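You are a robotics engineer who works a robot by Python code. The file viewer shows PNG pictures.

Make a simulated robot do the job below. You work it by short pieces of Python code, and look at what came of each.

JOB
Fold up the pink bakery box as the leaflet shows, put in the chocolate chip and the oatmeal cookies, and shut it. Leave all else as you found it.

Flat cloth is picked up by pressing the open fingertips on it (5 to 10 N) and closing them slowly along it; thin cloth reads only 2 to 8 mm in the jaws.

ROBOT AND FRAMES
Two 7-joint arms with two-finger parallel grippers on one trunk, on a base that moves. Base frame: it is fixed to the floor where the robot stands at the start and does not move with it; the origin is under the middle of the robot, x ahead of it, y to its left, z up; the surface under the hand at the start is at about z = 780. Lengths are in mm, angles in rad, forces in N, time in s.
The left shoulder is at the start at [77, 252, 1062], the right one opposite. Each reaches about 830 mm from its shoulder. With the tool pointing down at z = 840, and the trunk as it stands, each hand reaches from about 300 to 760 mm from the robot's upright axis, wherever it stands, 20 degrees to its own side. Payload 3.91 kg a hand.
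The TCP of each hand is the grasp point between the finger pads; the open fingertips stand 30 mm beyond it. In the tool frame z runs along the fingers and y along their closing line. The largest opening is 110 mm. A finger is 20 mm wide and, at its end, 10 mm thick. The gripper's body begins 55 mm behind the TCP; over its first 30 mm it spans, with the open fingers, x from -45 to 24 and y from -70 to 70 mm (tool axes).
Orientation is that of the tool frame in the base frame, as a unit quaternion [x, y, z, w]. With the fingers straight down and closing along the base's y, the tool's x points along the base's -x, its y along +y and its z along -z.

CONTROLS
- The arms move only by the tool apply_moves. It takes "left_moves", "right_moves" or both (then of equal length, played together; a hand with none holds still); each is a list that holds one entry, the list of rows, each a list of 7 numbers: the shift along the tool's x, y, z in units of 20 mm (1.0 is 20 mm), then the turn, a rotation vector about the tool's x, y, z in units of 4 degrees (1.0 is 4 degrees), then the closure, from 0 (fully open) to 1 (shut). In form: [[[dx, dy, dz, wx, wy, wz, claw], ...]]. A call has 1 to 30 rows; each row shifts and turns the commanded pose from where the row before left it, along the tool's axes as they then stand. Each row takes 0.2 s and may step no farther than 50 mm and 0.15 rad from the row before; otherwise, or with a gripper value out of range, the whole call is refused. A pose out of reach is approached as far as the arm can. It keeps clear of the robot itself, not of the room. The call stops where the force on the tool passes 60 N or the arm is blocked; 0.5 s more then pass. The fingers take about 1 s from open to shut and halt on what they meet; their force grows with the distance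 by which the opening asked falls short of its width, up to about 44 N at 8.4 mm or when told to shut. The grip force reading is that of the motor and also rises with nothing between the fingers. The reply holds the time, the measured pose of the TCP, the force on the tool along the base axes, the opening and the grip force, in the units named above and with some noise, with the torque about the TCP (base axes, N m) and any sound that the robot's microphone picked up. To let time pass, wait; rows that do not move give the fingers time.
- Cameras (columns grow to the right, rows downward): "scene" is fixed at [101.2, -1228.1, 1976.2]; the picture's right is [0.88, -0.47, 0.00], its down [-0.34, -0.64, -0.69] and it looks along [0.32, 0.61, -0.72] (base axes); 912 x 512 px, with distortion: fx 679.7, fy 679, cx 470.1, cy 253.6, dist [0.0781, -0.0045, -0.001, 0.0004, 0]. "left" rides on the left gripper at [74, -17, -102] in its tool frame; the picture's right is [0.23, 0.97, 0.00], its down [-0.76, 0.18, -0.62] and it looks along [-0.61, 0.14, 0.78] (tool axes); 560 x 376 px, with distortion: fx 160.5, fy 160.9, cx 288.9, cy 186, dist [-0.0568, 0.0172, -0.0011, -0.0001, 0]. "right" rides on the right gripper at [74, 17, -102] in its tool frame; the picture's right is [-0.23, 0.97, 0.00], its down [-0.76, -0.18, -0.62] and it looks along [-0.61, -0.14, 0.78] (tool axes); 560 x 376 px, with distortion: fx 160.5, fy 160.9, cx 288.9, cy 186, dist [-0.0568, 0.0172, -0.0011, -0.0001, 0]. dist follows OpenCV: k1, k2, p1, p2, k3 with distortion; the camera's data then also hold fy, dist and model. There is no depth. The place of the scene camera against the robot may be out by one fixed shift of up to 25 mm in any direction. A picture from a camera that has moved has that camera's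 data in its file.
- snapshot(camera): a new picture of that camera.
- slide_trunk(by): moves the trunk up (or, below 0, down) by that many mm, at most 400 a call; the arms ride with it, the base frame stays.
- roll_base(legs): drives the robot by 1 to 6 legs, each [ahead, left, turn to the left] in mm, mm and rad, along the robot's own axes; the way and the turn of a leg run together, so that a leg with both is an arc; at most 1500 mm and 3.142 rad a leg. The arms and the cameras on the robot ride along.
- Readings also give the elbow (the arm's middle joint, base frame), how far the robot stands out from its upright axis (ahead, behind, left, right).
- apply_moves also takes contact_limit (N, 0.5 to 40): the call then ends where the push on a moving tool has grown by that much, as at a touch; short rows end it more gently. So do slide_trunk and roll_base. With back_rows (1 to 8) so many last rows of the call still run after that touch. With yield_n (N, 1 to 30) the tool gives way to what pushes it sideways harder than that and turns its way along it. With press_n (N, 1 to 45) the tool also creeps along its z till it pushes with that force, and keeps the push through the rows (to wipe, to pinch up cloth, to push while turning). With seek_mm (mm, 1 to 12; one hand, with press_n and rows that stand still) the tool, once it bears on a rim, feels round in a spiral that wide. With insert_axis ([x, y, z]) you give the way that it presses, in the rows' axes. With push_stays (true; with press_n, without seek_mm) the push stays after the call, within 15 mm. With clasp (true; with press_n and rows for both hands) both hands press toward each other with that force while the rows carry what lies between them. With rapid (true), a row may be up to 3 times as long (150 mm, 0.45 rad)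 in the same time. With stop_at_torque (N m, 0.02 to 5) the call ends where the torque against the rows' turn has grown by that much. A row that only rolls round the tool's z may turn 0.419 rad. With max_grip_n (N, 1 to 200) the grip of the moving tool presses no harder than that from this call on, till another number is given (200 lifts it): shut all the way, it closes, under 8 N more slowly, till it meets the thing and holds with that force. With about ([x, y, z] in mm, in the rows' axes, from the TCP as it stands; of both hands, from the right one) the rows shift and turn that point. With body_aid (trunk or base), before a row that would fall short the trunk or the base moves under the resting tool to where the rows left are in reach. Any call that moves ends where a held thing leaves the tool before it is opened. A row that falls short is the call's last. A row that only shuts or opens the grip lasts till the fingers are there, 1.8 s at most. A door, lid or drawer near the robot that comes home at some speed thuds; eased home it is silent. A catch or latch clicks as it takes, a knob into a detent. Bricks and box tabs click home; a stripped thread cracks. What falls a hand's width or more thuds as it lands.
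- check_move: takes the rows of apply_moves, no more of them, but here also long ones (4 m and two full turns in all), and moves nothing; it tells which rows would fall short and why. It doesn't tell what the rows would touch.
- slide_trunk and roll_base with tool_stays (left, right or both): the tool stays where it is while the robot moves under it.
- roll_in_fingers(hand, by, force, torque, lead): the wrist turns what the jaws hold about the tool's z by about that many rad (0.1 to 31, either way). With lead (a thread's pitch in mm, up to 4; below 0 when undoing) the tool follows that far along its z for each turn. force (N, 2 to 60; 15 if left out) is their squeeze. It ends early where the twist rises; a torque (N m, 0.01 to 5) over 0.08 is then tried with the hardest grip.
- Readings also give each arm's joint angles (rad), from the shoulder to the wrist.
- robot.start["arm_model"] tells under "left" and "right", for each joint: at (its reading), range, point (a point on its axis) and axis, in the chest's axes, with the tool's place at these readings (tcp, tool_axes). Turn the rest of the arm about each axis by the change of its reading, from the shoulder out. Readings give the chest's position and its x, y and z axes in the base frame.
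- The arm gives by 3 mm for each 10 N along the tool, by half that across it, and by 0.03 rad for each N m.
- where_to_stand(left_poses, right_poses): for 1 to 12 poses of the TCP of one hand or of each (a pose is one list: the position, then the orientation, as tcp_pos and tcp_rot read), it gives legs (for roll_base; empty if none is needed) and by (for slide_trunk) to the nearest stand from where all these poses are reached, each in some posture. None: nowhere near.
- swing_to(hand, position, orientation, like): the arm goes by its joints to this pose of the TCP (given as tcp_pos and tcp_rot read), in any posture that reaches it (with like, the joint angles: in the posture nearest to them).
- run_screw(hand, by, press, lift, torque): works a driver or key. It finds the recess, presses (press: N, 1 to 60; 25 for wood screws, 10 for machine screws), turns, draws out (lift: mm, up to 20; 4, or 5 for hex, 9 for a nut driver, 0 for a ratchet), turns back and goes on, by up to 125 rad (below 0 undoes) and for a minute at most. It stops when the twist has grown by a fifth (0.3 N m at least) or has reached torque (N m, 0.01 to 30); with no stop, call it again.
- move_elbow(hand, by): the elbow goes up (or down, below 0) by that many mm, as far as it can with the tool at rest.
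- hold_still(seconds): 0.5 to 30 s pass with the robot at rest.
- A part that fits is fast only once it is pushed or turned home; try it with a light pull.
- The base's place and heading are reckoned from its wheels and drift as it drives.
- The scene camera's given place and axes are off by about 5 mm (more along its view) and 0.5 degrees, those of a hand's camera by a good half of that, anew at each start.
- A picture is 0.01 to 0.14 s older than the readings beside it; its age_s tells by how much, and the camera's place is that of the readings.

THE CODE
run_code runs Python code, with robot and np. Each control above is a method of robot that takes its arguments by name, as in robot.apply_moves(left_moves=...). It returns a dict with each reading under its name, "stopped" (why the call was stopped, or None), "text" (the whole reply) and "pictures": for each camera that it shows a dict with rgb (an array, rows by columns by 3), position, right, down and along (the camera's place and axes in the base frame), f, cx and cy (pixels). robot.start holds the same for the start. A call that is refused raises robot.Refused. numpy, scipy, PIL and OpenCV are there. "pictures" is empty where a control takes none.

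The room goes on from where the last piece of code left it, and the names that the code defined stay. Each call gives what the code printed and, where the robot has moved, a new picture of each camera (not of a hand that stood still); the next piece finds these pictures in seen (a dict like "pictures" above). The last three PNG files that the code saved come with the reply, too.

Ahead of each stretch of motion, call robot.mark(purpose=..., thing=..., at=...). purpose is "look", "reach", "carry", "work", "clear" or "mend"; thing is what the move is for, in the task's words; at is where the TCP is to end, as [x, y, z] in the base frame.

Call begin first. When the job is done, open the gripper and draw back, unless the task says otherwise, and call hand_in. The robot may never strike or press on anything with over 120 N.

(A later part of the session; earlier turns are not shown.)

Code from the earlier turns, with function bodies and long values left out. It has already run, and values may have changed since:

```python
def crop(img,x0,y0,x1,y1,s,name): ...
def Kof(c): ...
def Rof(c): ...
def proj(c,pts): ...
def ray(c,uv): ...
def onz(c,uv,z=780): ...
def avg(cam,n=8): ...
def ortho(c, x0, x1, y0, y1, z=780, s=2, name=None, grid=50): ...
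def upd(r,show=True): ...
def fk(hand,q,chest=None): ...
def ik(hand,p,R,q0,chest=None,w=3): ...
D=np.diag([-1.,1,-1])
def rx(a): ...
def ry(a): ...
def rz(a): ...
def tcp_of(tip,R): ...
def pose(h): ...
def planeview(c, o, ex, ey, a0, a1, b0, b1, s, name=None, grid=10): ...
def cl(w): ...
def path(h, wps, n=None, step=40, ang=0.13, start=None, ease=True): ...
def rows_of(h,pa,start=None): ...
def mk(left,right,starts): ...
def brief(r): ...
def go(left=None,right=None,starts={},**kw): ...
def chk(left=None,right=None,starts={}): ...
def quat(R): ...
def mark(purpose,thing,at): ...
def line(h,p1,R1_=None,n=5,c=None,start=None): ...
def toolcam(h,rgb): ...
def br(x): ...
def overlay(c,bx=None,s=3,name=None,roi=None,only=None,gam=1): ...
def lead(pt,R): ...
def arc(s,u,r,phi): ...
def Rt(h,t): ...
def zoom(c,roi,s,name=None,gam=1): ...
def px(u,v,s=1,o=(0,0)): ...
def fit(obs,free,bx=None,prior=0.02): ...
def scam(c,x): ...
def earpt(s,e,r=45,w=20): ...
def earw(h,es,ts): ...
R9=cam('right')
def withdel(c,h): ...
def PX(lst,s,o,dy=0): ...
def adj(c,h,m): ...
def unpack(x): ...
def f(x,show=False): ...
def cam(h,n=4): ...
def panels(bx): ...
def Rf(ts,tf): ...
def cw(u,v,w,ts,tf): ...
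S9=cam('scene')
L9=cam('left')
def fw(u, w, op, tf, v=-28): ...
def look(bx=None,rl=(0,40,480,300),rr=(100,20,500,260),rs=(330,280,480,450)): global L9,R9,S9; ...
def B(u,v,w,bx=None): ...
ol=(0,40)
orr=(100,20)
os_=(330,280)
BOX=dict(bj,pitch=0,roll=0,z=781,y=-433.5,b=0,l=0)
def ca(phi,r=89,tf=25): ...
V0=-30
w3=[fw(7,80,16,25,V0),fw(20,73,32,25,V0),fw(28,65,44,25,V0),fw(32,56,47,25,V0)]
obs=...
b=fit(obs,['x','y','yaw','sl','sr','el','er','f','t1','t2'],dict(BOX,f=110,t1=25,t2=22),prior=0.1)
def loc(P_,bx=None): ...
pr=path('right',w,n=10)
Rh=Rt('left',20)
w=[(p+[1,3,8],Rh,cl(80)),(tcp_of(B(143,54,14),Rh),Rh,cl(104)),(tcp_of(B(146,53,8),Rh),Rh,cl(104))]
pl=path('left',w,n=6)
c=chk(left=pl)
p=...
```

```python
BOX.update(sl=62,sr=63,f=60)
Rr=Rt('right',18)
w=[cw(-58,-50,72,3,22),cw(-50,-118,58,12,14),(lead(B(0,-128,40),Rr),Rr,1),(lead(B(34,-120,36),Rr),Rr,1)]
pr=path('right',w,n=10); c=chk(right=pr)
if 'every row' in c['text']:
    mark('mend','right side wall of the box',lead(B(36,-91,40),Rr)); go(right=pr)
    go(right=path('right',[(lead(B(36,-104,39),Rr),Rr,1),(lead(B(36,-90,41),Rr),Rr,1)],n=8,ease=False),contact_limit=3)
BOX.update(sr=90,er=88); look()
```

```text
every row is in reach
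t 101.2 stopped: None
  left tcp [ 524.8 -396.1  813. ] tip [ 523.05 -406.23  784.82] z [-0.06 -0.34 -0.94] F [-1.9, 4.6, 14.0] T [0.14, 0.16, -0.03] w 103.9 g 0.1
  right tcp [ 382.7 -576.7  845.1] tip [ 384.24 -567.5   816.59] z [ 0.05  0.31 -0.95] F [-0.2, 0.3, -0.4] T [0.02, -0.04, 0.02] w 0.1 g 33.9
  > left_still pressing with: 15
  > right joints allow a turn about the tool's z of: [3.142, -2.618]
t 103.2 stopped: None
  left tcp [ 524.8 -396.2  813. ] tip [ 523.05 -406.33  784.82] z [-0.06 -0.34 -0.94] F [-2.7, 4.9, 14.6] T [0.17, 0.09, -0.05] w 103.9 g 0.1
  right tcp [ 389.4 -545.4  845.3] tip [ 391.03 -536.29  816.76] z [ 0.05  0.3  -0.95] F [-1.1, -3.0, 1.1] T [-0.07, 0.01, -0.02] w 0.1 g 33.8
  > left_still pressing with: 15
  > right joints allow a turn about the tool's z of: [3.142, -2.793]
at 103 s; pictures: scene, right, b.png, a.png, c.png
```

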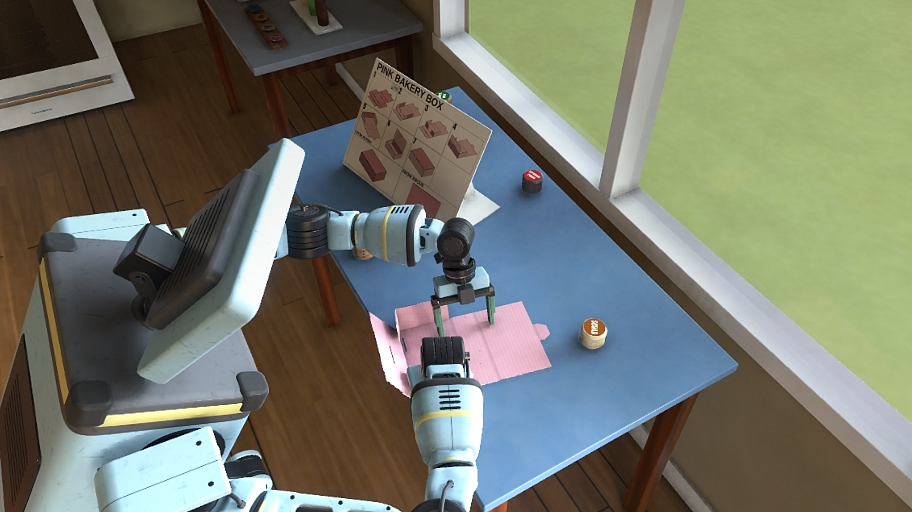

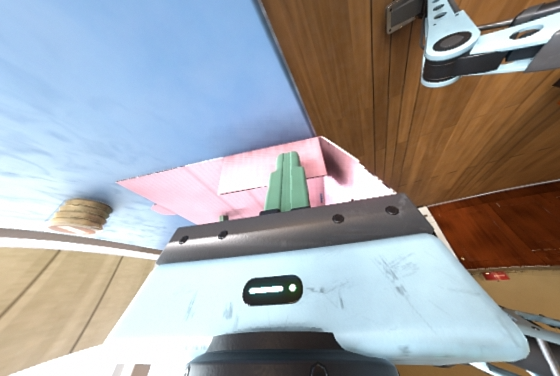

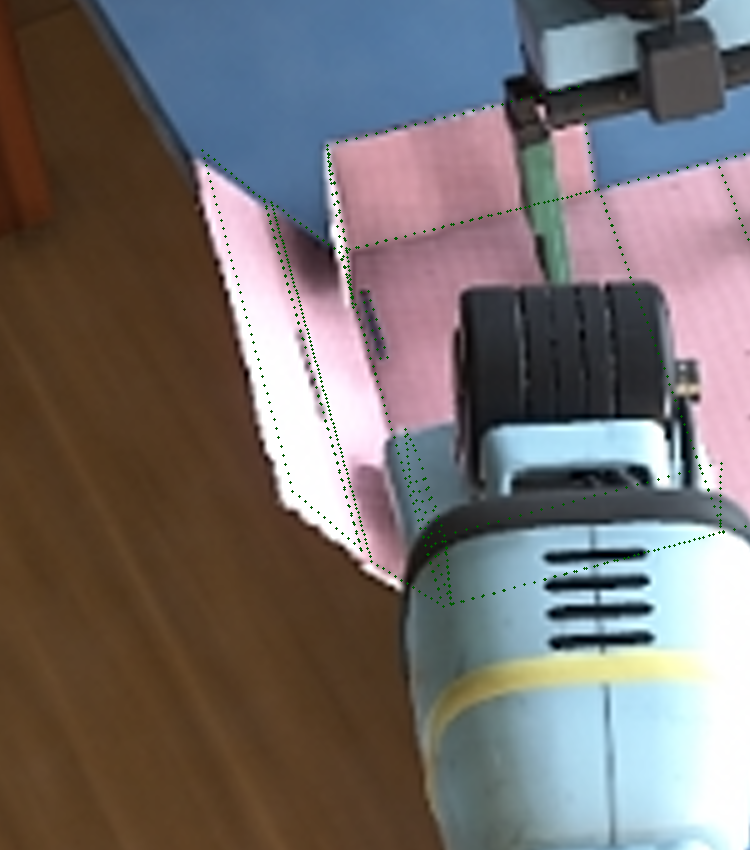

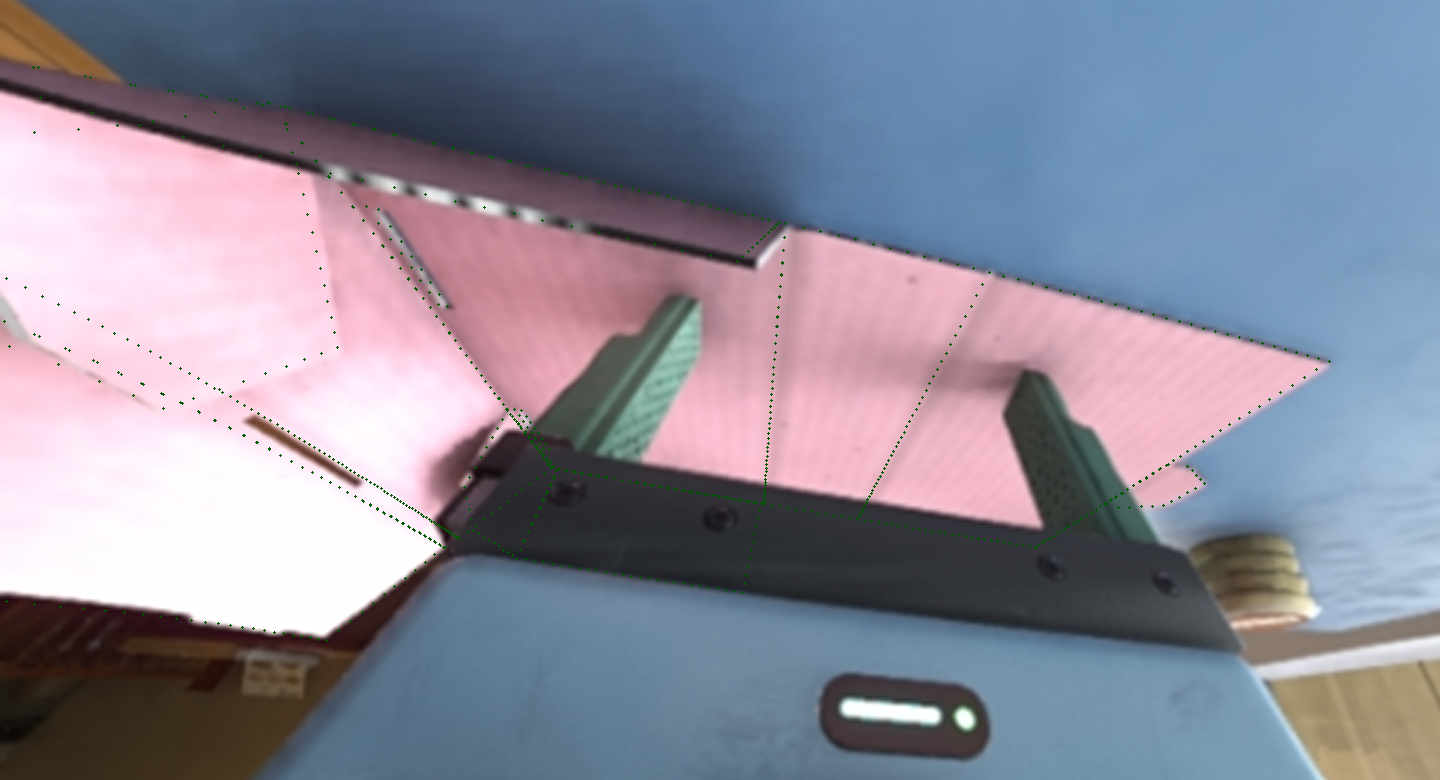

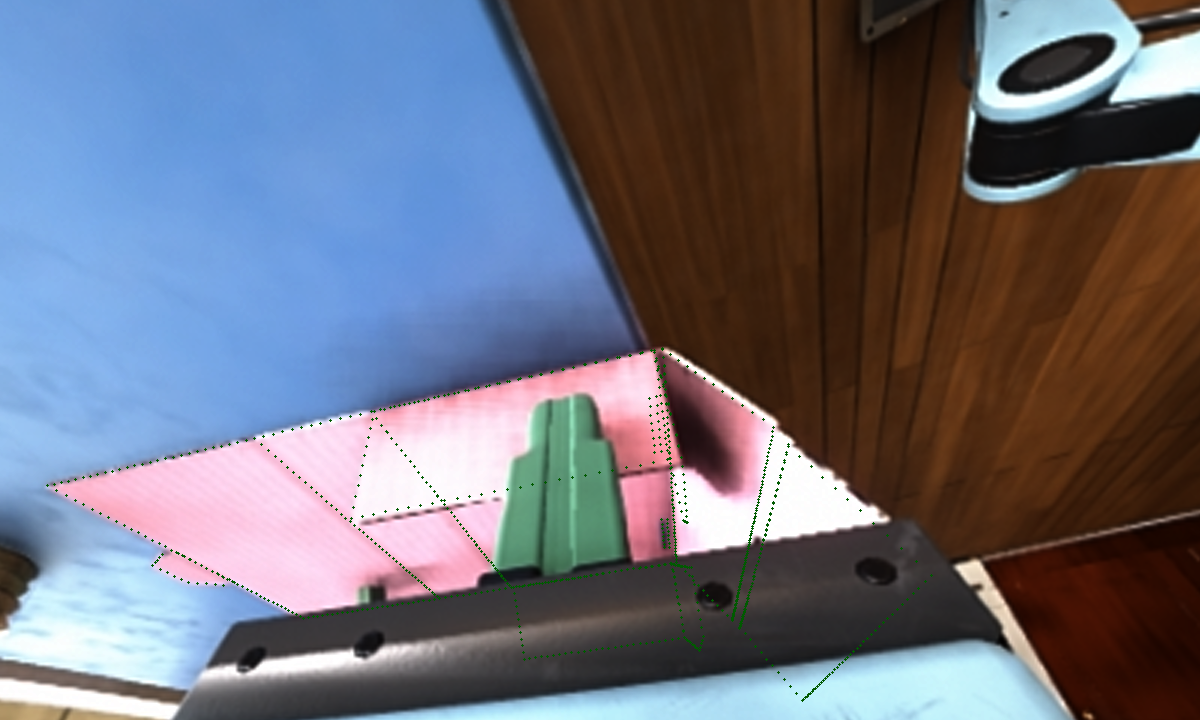

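```python
w=[(lead(B(35,-104,39),Rr),Rr,1),(lead(B(22,-118,40),Rr),Rr,1),(lead(B(-15,-122,46),Rr),Rr,1),cw(-52,-114,58,10,14),cw(-60,-60,68,3,22),ca(52,89)]
pr=path('right',w,n=13); c=chk(right=pr)
if 'every row' in c['text']:
    mark('reach','front wall of the box',pr[-1][0]); go(right=pr)
BOX.update(sr=77,er=85,f=58,t1=0,t2=0); look()
Rp=rz(BOX['yaw'])@D
p,R=pose('left')
wl=[(p+[0,5,25],R,cl(104)),(tcp_of(B(135,66,62),Rt('left',12)),Rt('left',12),cl(90)),(tcp_of(B(98,92,62),Rp),Rp,cl(64)),(tcp_of(B(95,93,16),Rp),Rp,cl(64))]
pl=path('left',wl); print(len(pl)); c=chk(left=pl)
```

```text
every row is in reach
t 106.1 stopped: None
  left tcp [ 524.9 -396.3  813. ] tip [ 523.2  -406.47  784.83] z [-0.06 -0.34 -0.94] F [-1.3, 4.4, 13.9] T [0.14, 0.1, -0.06] w 103.9 g 0.0
  right tcp [ 291.8 -447.8  873.3] tip [ 304.28 -450.1   846.12] z [ 0.42 -0.08 -0.91] F [0.1, -0.7, -0.3] T [0.02, 0.02, 0.01] w 0.1 g 34.1
  > left_still pressing with: 15
  > right joints allow a turn about the tool's z of: [2.618, -3.665]
19
every row is in reach
at 106 s; pictures: scene, right, b.png, a.png, c.png
```

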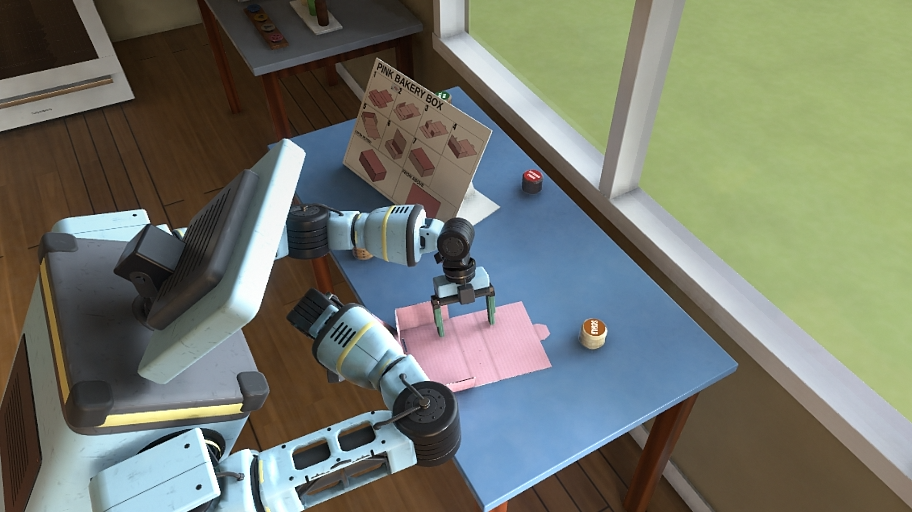

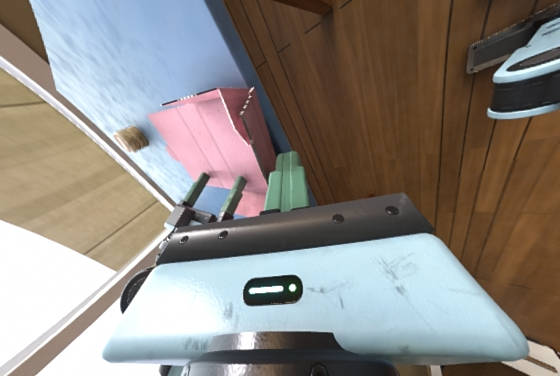

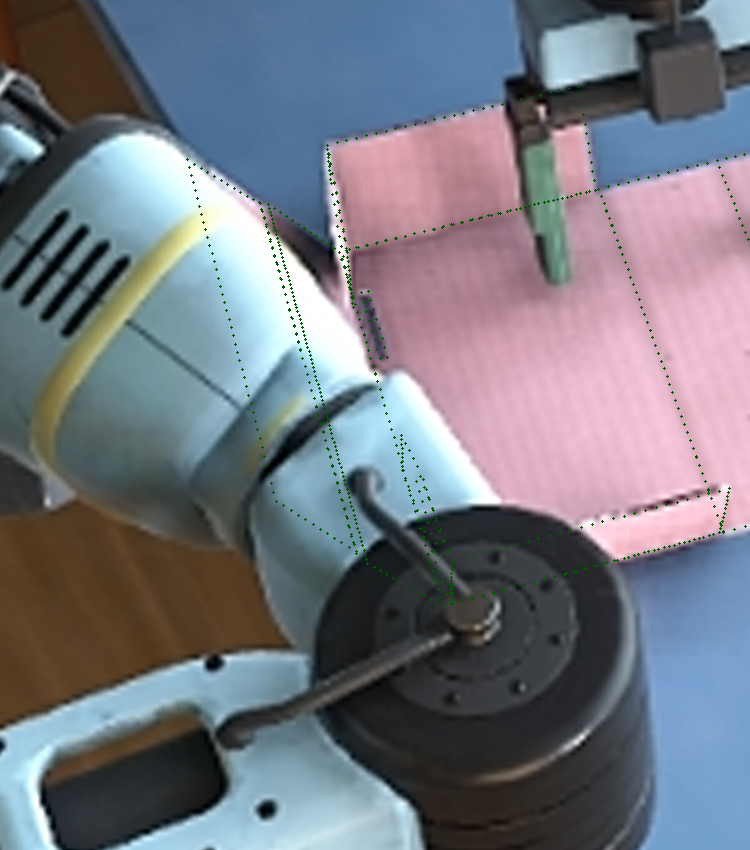

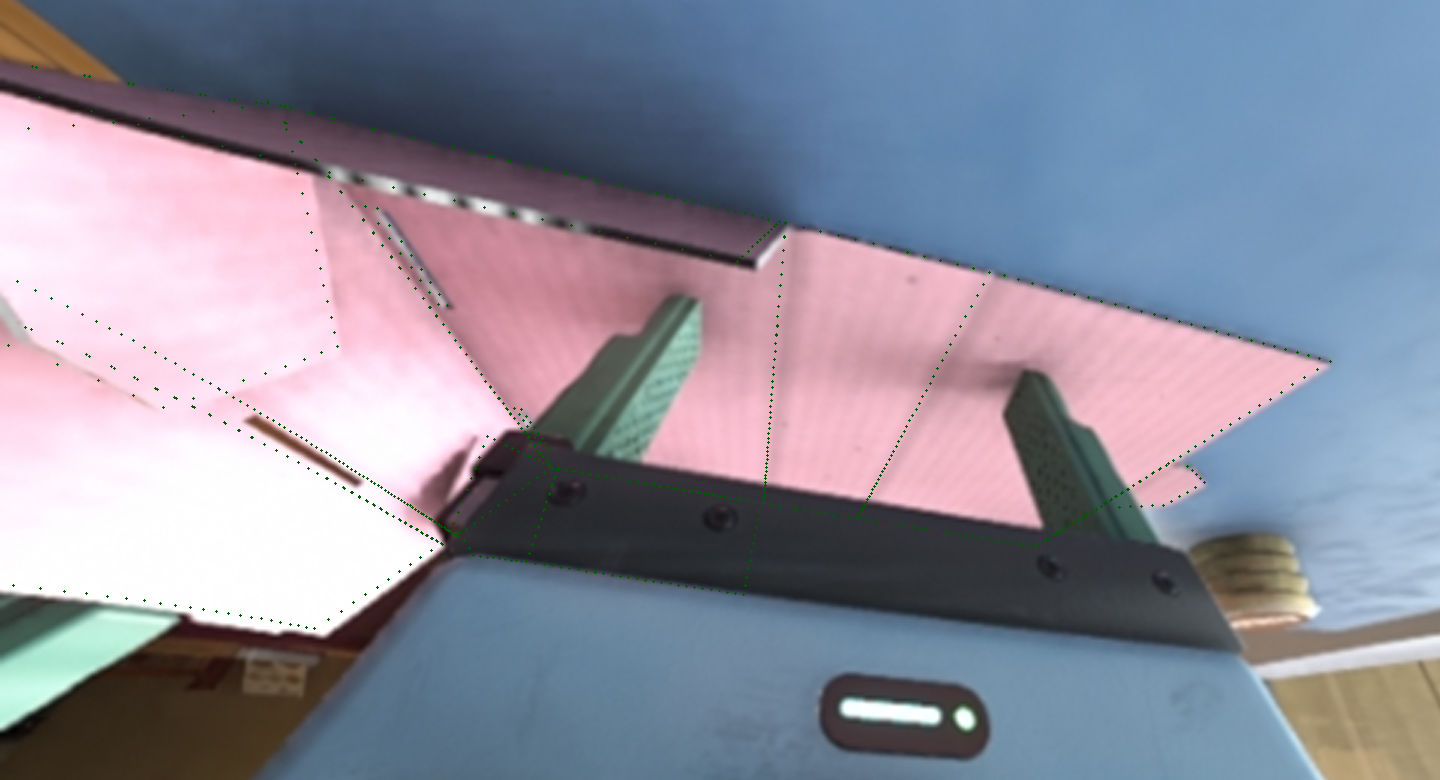

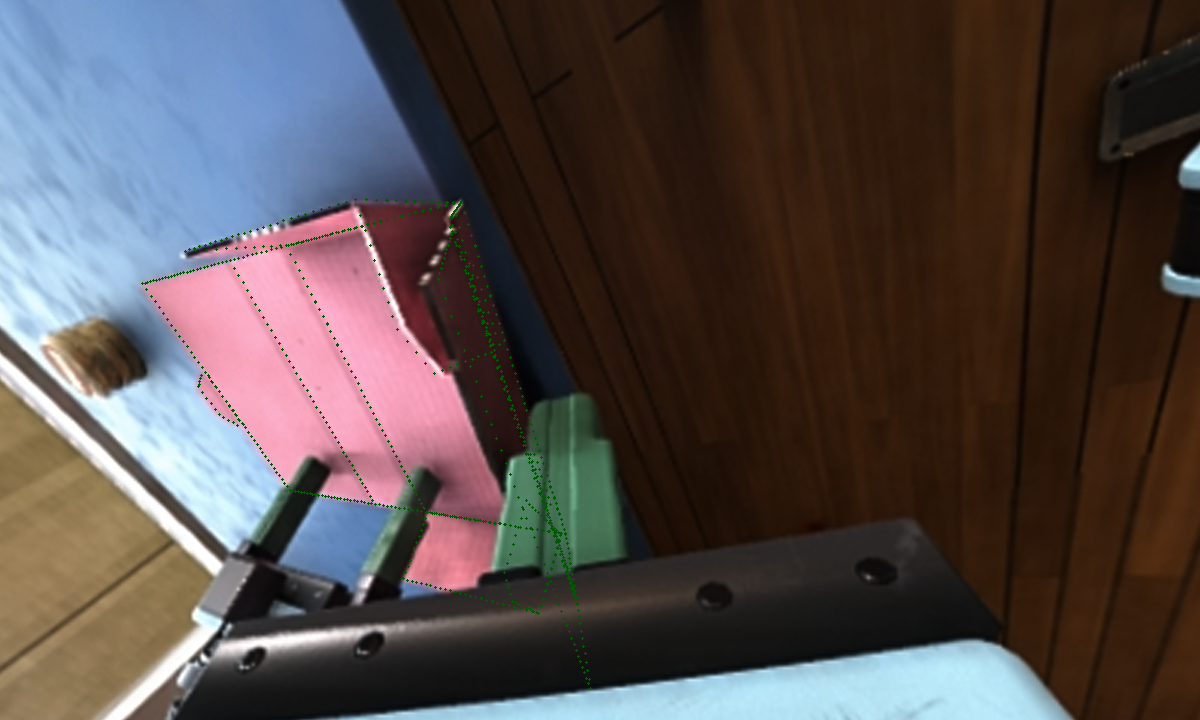

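```python
wl[-1]=(tcp_of(B(95,92,10),Rp),Rp,cl(64))
pl=path('left',wl,n=19)
mark('reach','left side wall of the box',pl[-1][0]); go(left=pl)
p,R=pose('left')
mark('work','left side wall of the box',p)
go(left=[(p,R,cl(x)) for x in(50,38,26,14,0,0)],max_grip_n=30)
BOX.update(sl=90,sr=78,el=88); look(rl=(60,0,460,260))
```

```text
t 110.4 stopped: None
  left tcp [ 480.6 -360.8  811.2] tip [ 480.65 -360.87  781.2 ] z [ 0. -0. -1.] F [-0.3, -0.6, -0.5] T [0.0, 0.03, -0.02] w 63.9 g 0.0
  right tcp [ 292.3 -448.   872.9] tip [ 304.78 -450.29  845.71] z [ 0.42 -0.08 -0.91] F [0.4, 0.7, 0.0] T [0.0, 0.01, 0.03] w 0.1 g 34.4
  > left joints allow a turn about the tool's z of: [3.665, -2.443]
t 113.1 stopped: None
  left tcp [ 481.6 -360.9  813.4] tip [ 481.65 -360.96  783.4 ] z [ 0. -0. -1.] F [-0.3, -0.4, 0.0] T [-0.01, 0.03, 0.01] w 1.2 g 27.0
  right tcp [ 292.3 -448.   872.9] tip [ 304.78 -450.29  845.71] z [ 0.42 -0.08 -0.91] F [-0.2, 0.1, -0.5] T [-0.01, 0.0, 0.02] w 0.1 g 34.0
  > left_mean force: [-0.13, -0.05, 0.17]
  > right_mean force: [0.08, 0.01, -0.04]
  > left joints allow a turn about the tool's z of: [3.665, -2.443]
at 113 s; pictures: scene, left, b.png, a.png, c.png
```

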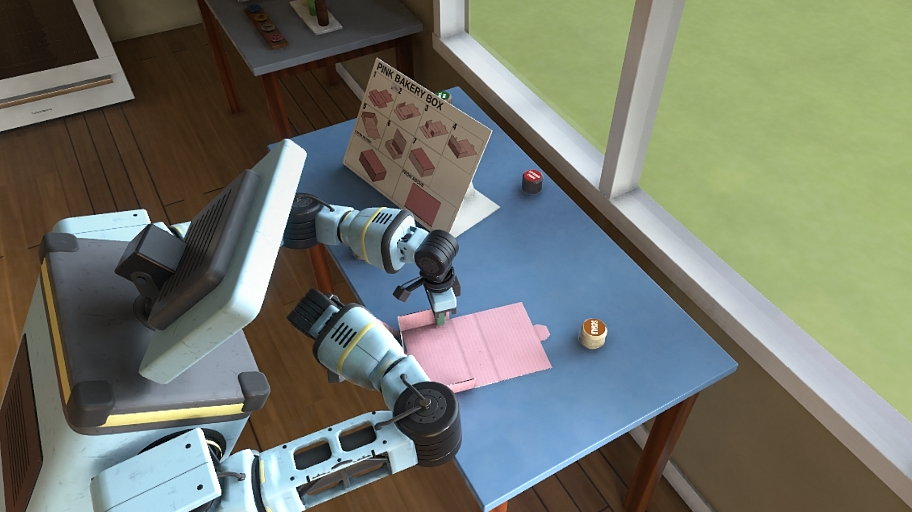

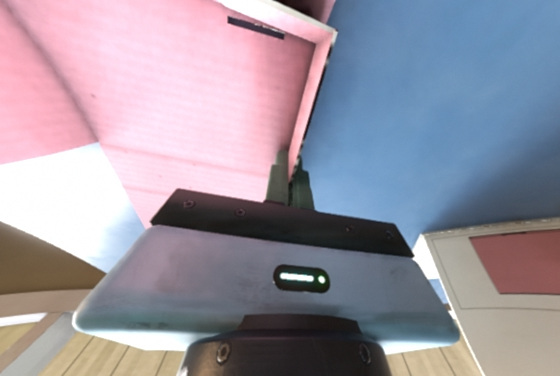

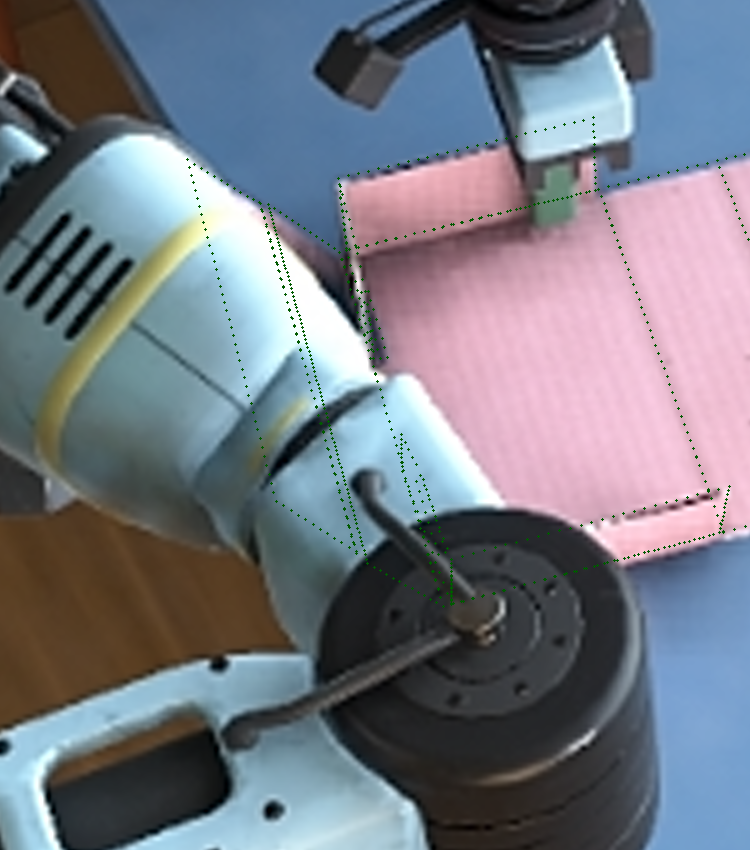

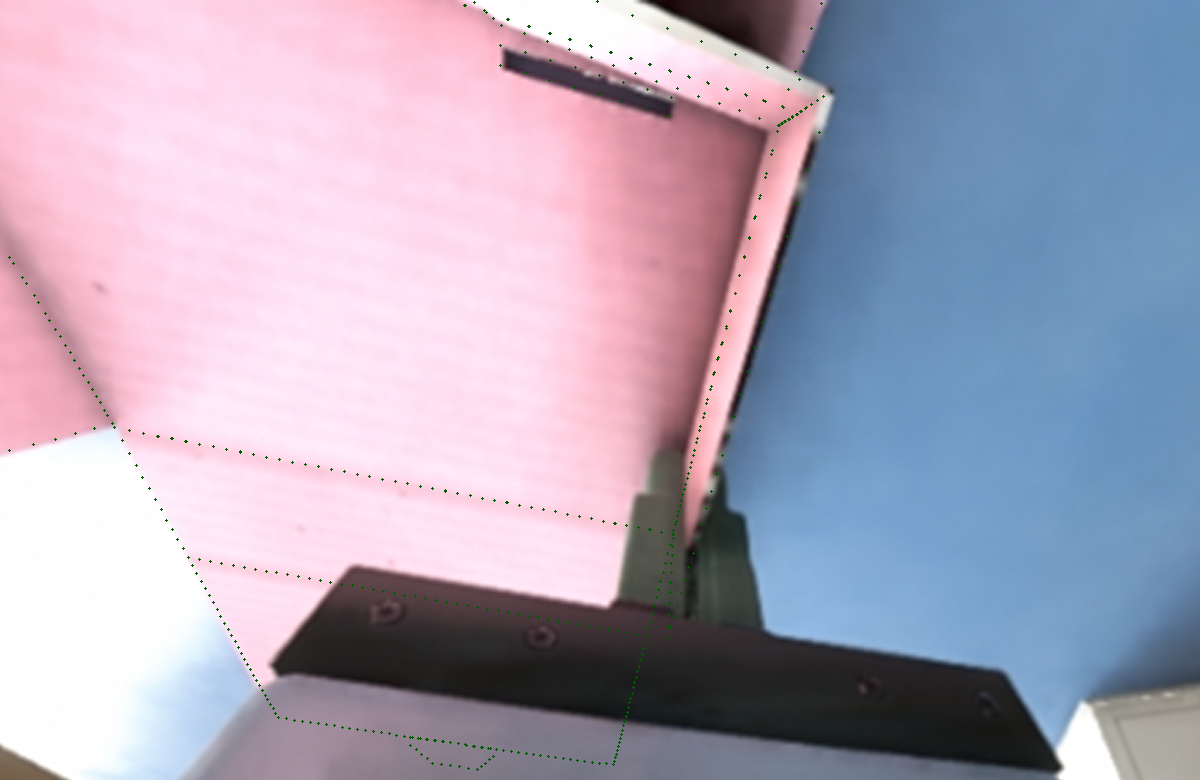

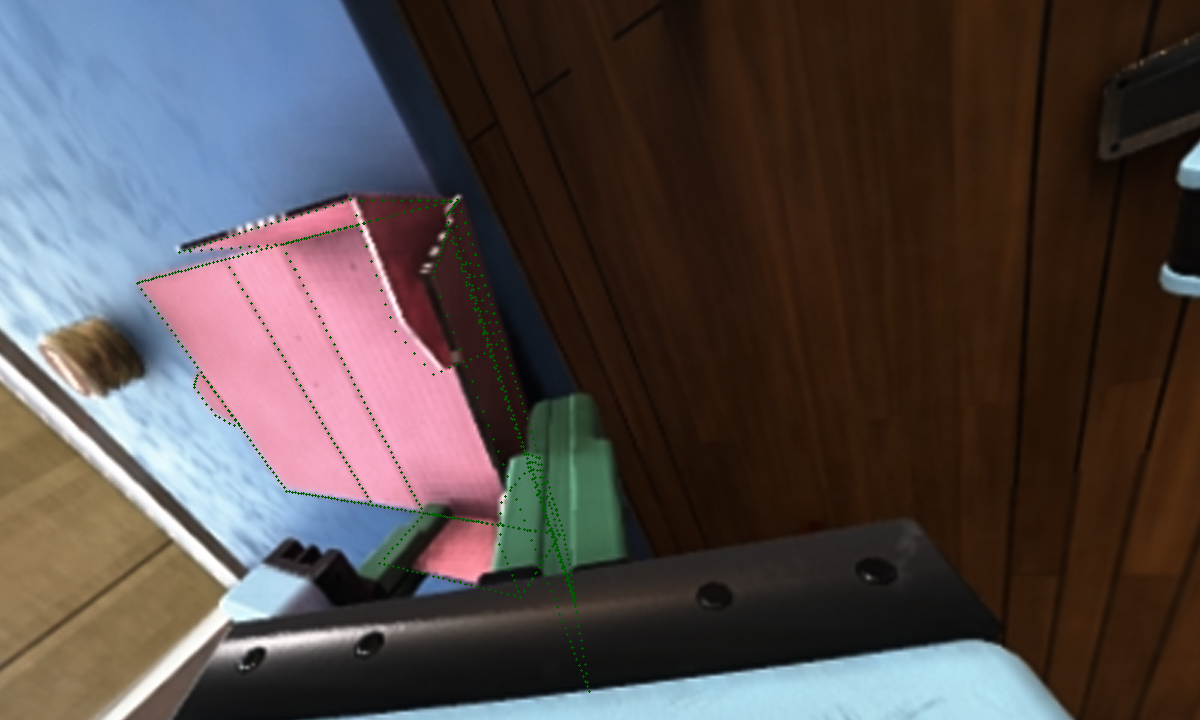

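```python
BOX.update(x=372.3,y=-433.5)
w=[ca(65),ca(80,88),ca(90,87),fw(7,80,16,25,V0),fw(20,73,32,25,V0),fw(27,66,44,25,V0)]
pr=path('right',w,n=20,ease=False); c=chk(right=pr)
if 'every row' in c['text']:
    mark('work','front wall of the box',pr[-1][0]); go(right=pr,contact_limit=8)
BOX.update(f=91,t1=35,t2=35,el=90,er=92,sr=77); look(rl=(60,0,460,260))
```

```text
every row is in reach
t 117.6 stopped: None
  left tcp [ 481.6 -361.1  813.4] tip [ 481.65 -361.16  783.4 ] z [ 0. -0. -1.] F [0.1, 0.9, 0.3] T [0.02, 0.04, 0.14] w 1.2 g 27.2
  right tcp [ 362.3 -463.6  864.1] tip [ 375.02 -465.79  837.02] z [ 0.42 -0.07 -0.9 ] F [0.4, -1.7, 3.4] T [0.0, -0.12, -0.04] w 44.1 g 1.1
  > right joints allow a turn about the tool's z of: [2.967, -3.491]
at 118 s; pictures: scene, right, b.png, a.png, c.png
```

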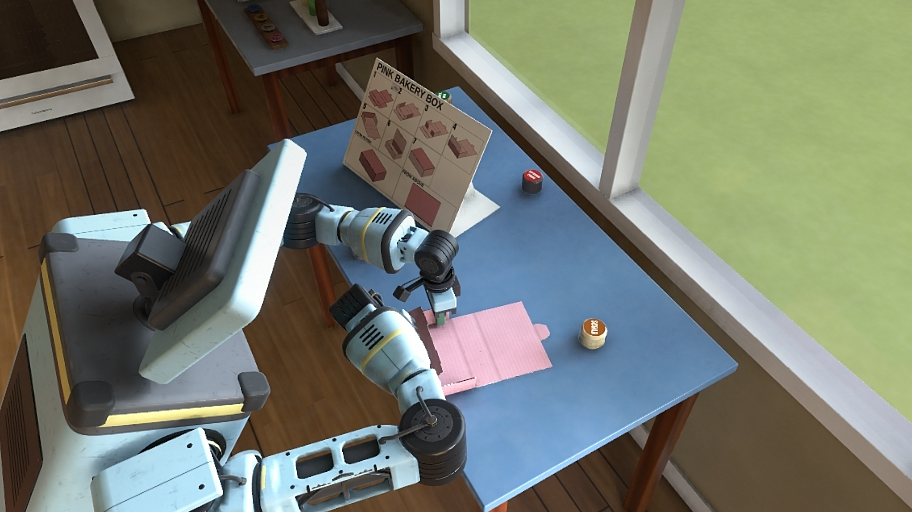

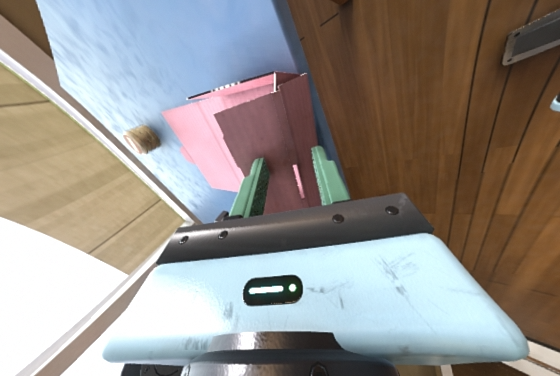

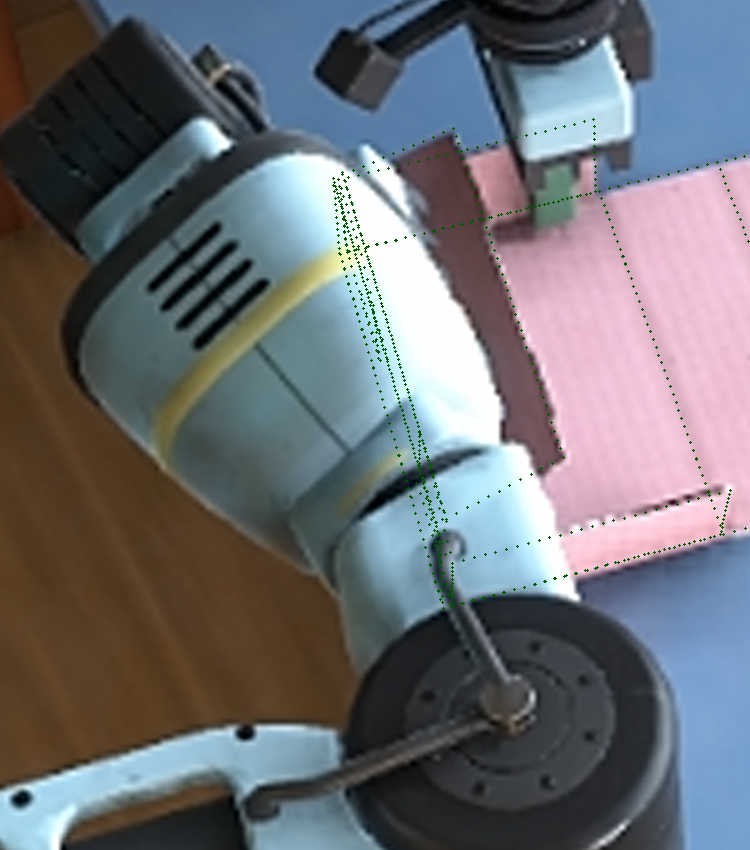

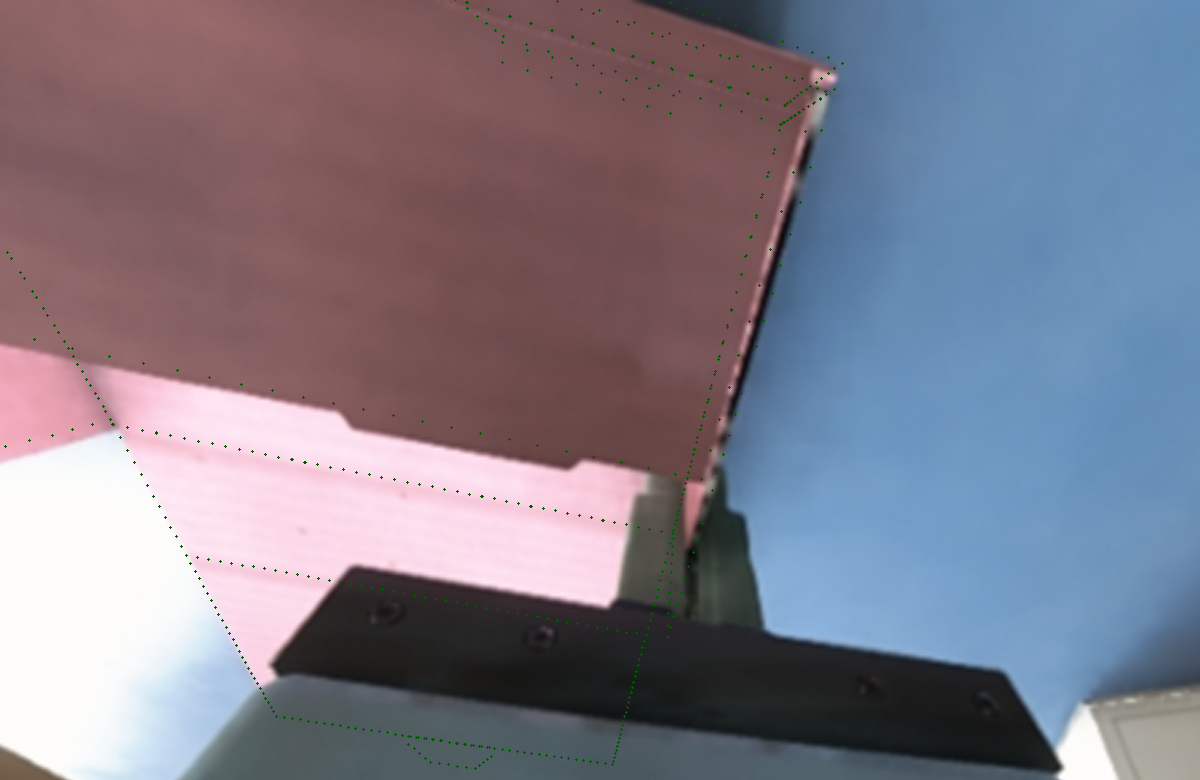

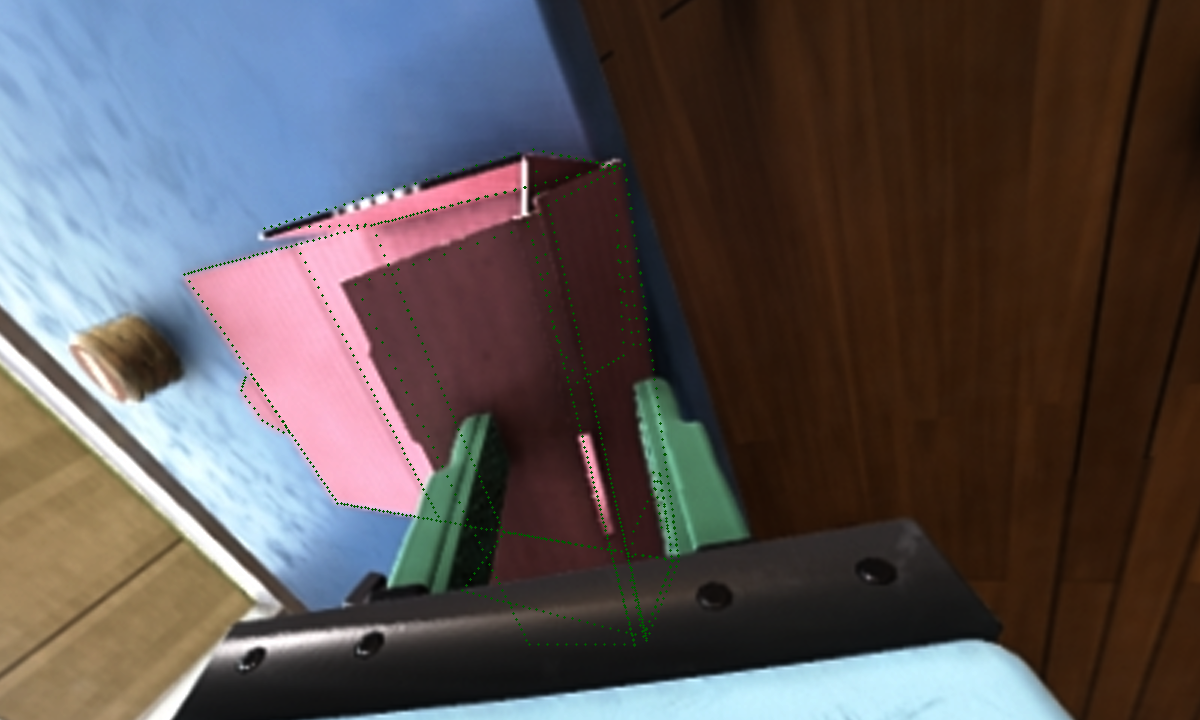

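```python
w=[fw(33,57.5,42,22,V0),fw(34,46.5,39,17,V0-1),fw(31,35.5,34,12,V0-2)]
pr=path('right',w,n=9,ease=False); c=chk(right=pr)
if 'every row' in c['text']:
    mark('work','inner front wall of the box',pr[-1][0]); go(right=pr,contact_limit=10,max_grip_n=25)
BOX.update(f=90,t1=65,t2=65,el=90,er=90,sr=83); look(rl=(60,0,460,260))
```

```text
every row is in reach
t 120.0 stopped: None
  left tcp [ 481.2 -361.2  813.4] tip [ 481.19 -361.26  783.4 ] z [-0. -0. -1.] F [-1.1, -1.0, 0.5] T [0.11, -0.05, -0.07] w 1.2 g 27.7
  right tcp [ 373.8 -465.2  841.6] tip [ 379.82 -466.2   812.23] z [ 0.2  -0.03 -0.98] F [2.4, 0.1, 2.9] T [-0.02, -0.08, -0.01] w 33.9 g 1.7
  > right joints allow a turn about the tool's z of: [2.967, -3.142]
at 120 s; pictures: scene, right, b.png, a.png, c.png
```

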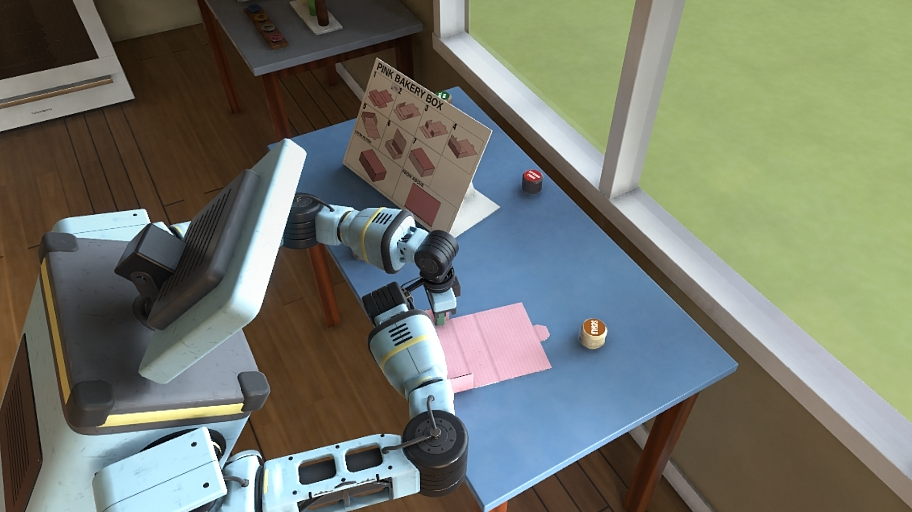

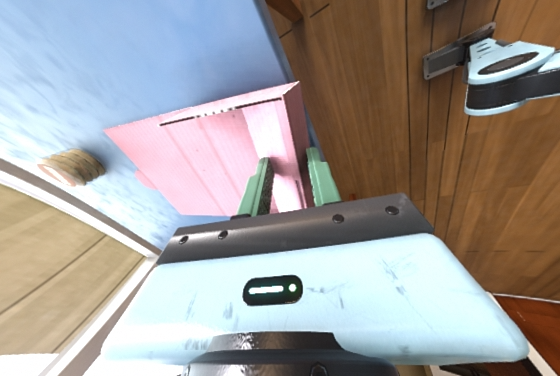

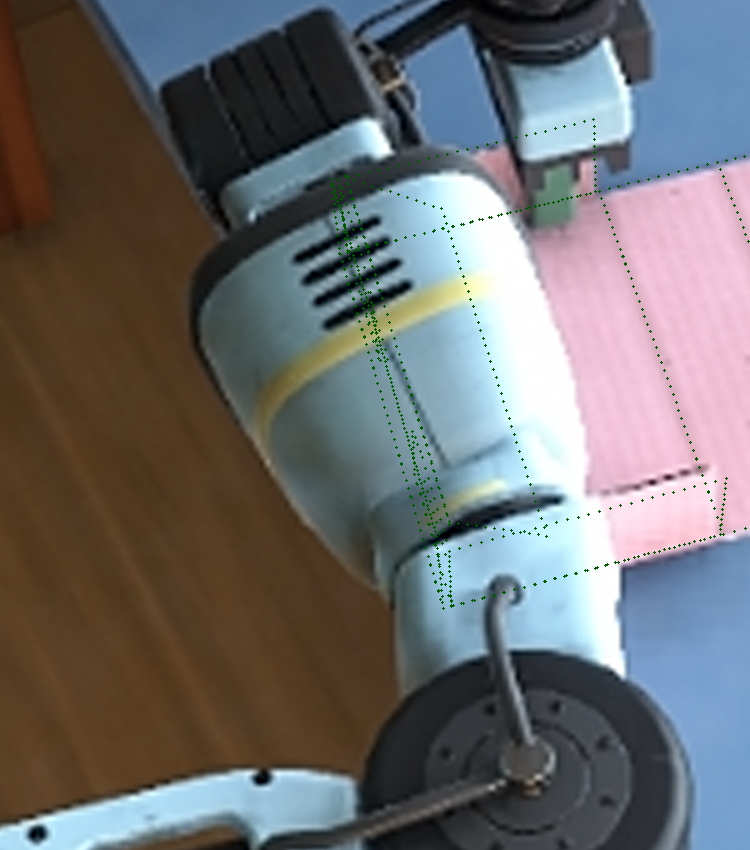

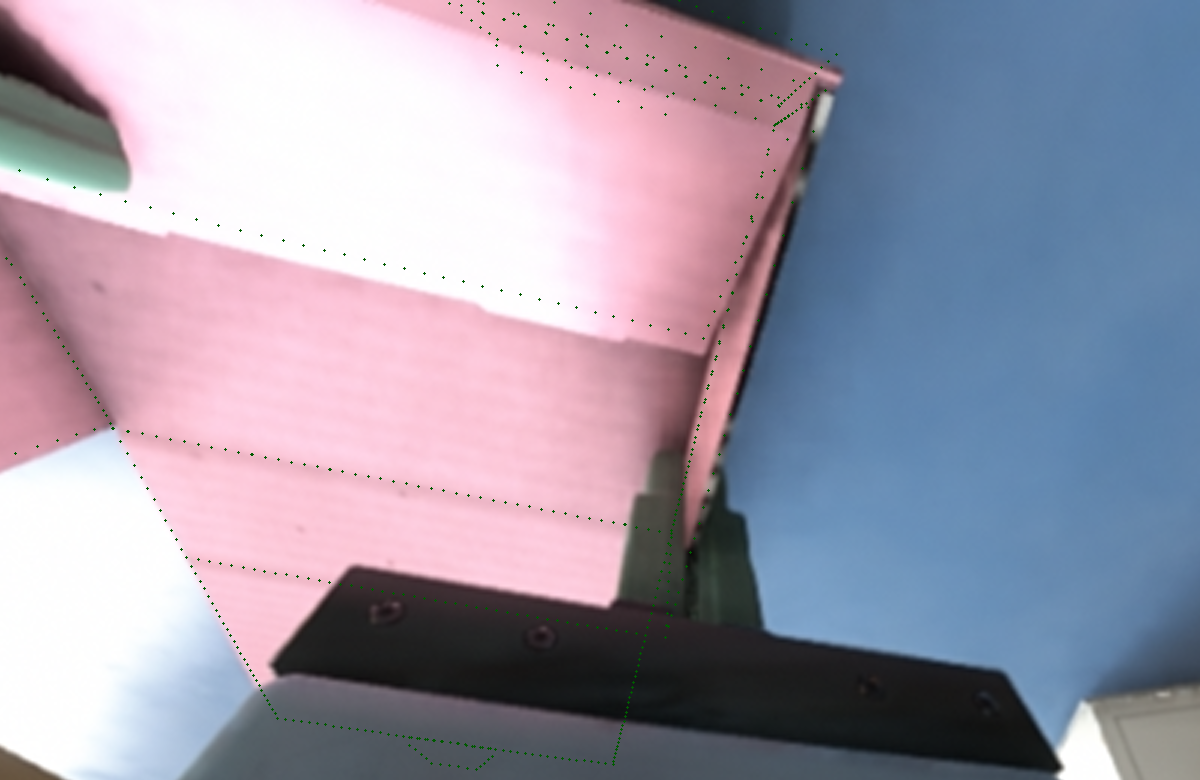

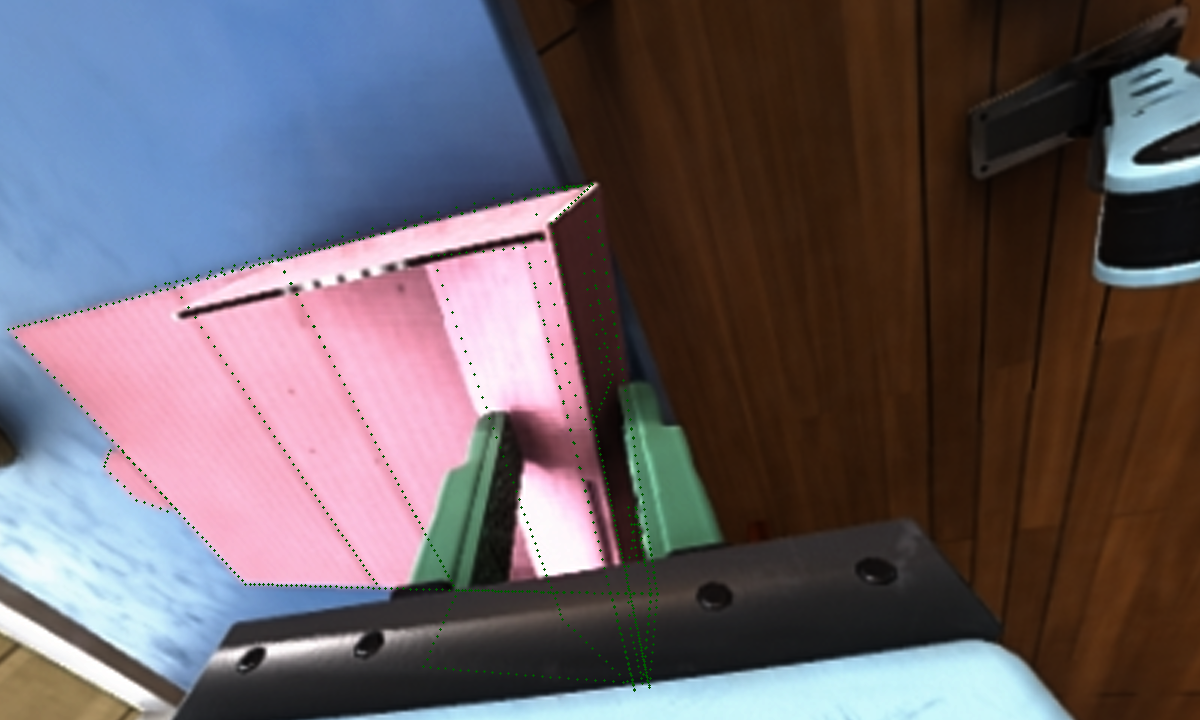

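```python
w=[fw(24.5,25.5,27,6,V0-3),fw(17.5,19.5,20,2,V0-3),fw(12,17,14,0,V0-3)]
pr=path('right',w,n=8,ease=False)
pe=fw(7.5,16,9,0,V0-3); pr+=[(pe[0],pe[1],cl(6)),(pe[0],pe[1],1),(pe[0],pe[1],1)]
c=chk(right=pr)
if 'every row' in c['text']:
    mark('work','inner front wall of the box',pr[-1][0]); go(right=pr,contact_limit=14,max_grip_n=15)
BOX.update(f=90,t1=90,t2=90,el=90,er=90,sr=90); look(rl=(60,0,460,260))
```

```text
every row is in reach
t 122.7 stopped: stopped in row 11 (right hand): the force on the tool changed by as much as was asked; the commanded pose now lies on the row's line, as far along as the tool got
  left tcp [ 479.7 -360.4  811.4] tip [ 479.75 -360.47  781.4 ] z [ 0. -0. -1.] F [-0.2, 0.1, -0.1] T [0.0, 0.03, -0.06] w 1.2 g 27.0
  right tcp [ 372.6 -467.4  834.6] tip [ 373.03 -467.35  804.6 ] z [ 0.01  0.   -1.  ] F [-0.4, -0.2, 0.9] T [-0.07, -0.09, -0.01] w 18.6 g 12.8
  > left_mean force: [-2.47, -0.1, -0.32]
  > right_mean force: [7.38, -1.79, 14.26]
  > right joints allow a turn about the tool's z of: [2.967, -2.967]
  > stopped in row 11 (right hand): the force on the tool changed by as much as was asked; the commanded pose now lies on the row's line, as far along as the tool got
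at 123 s; pictures: scene, right, b.png, a.png, c.png
```

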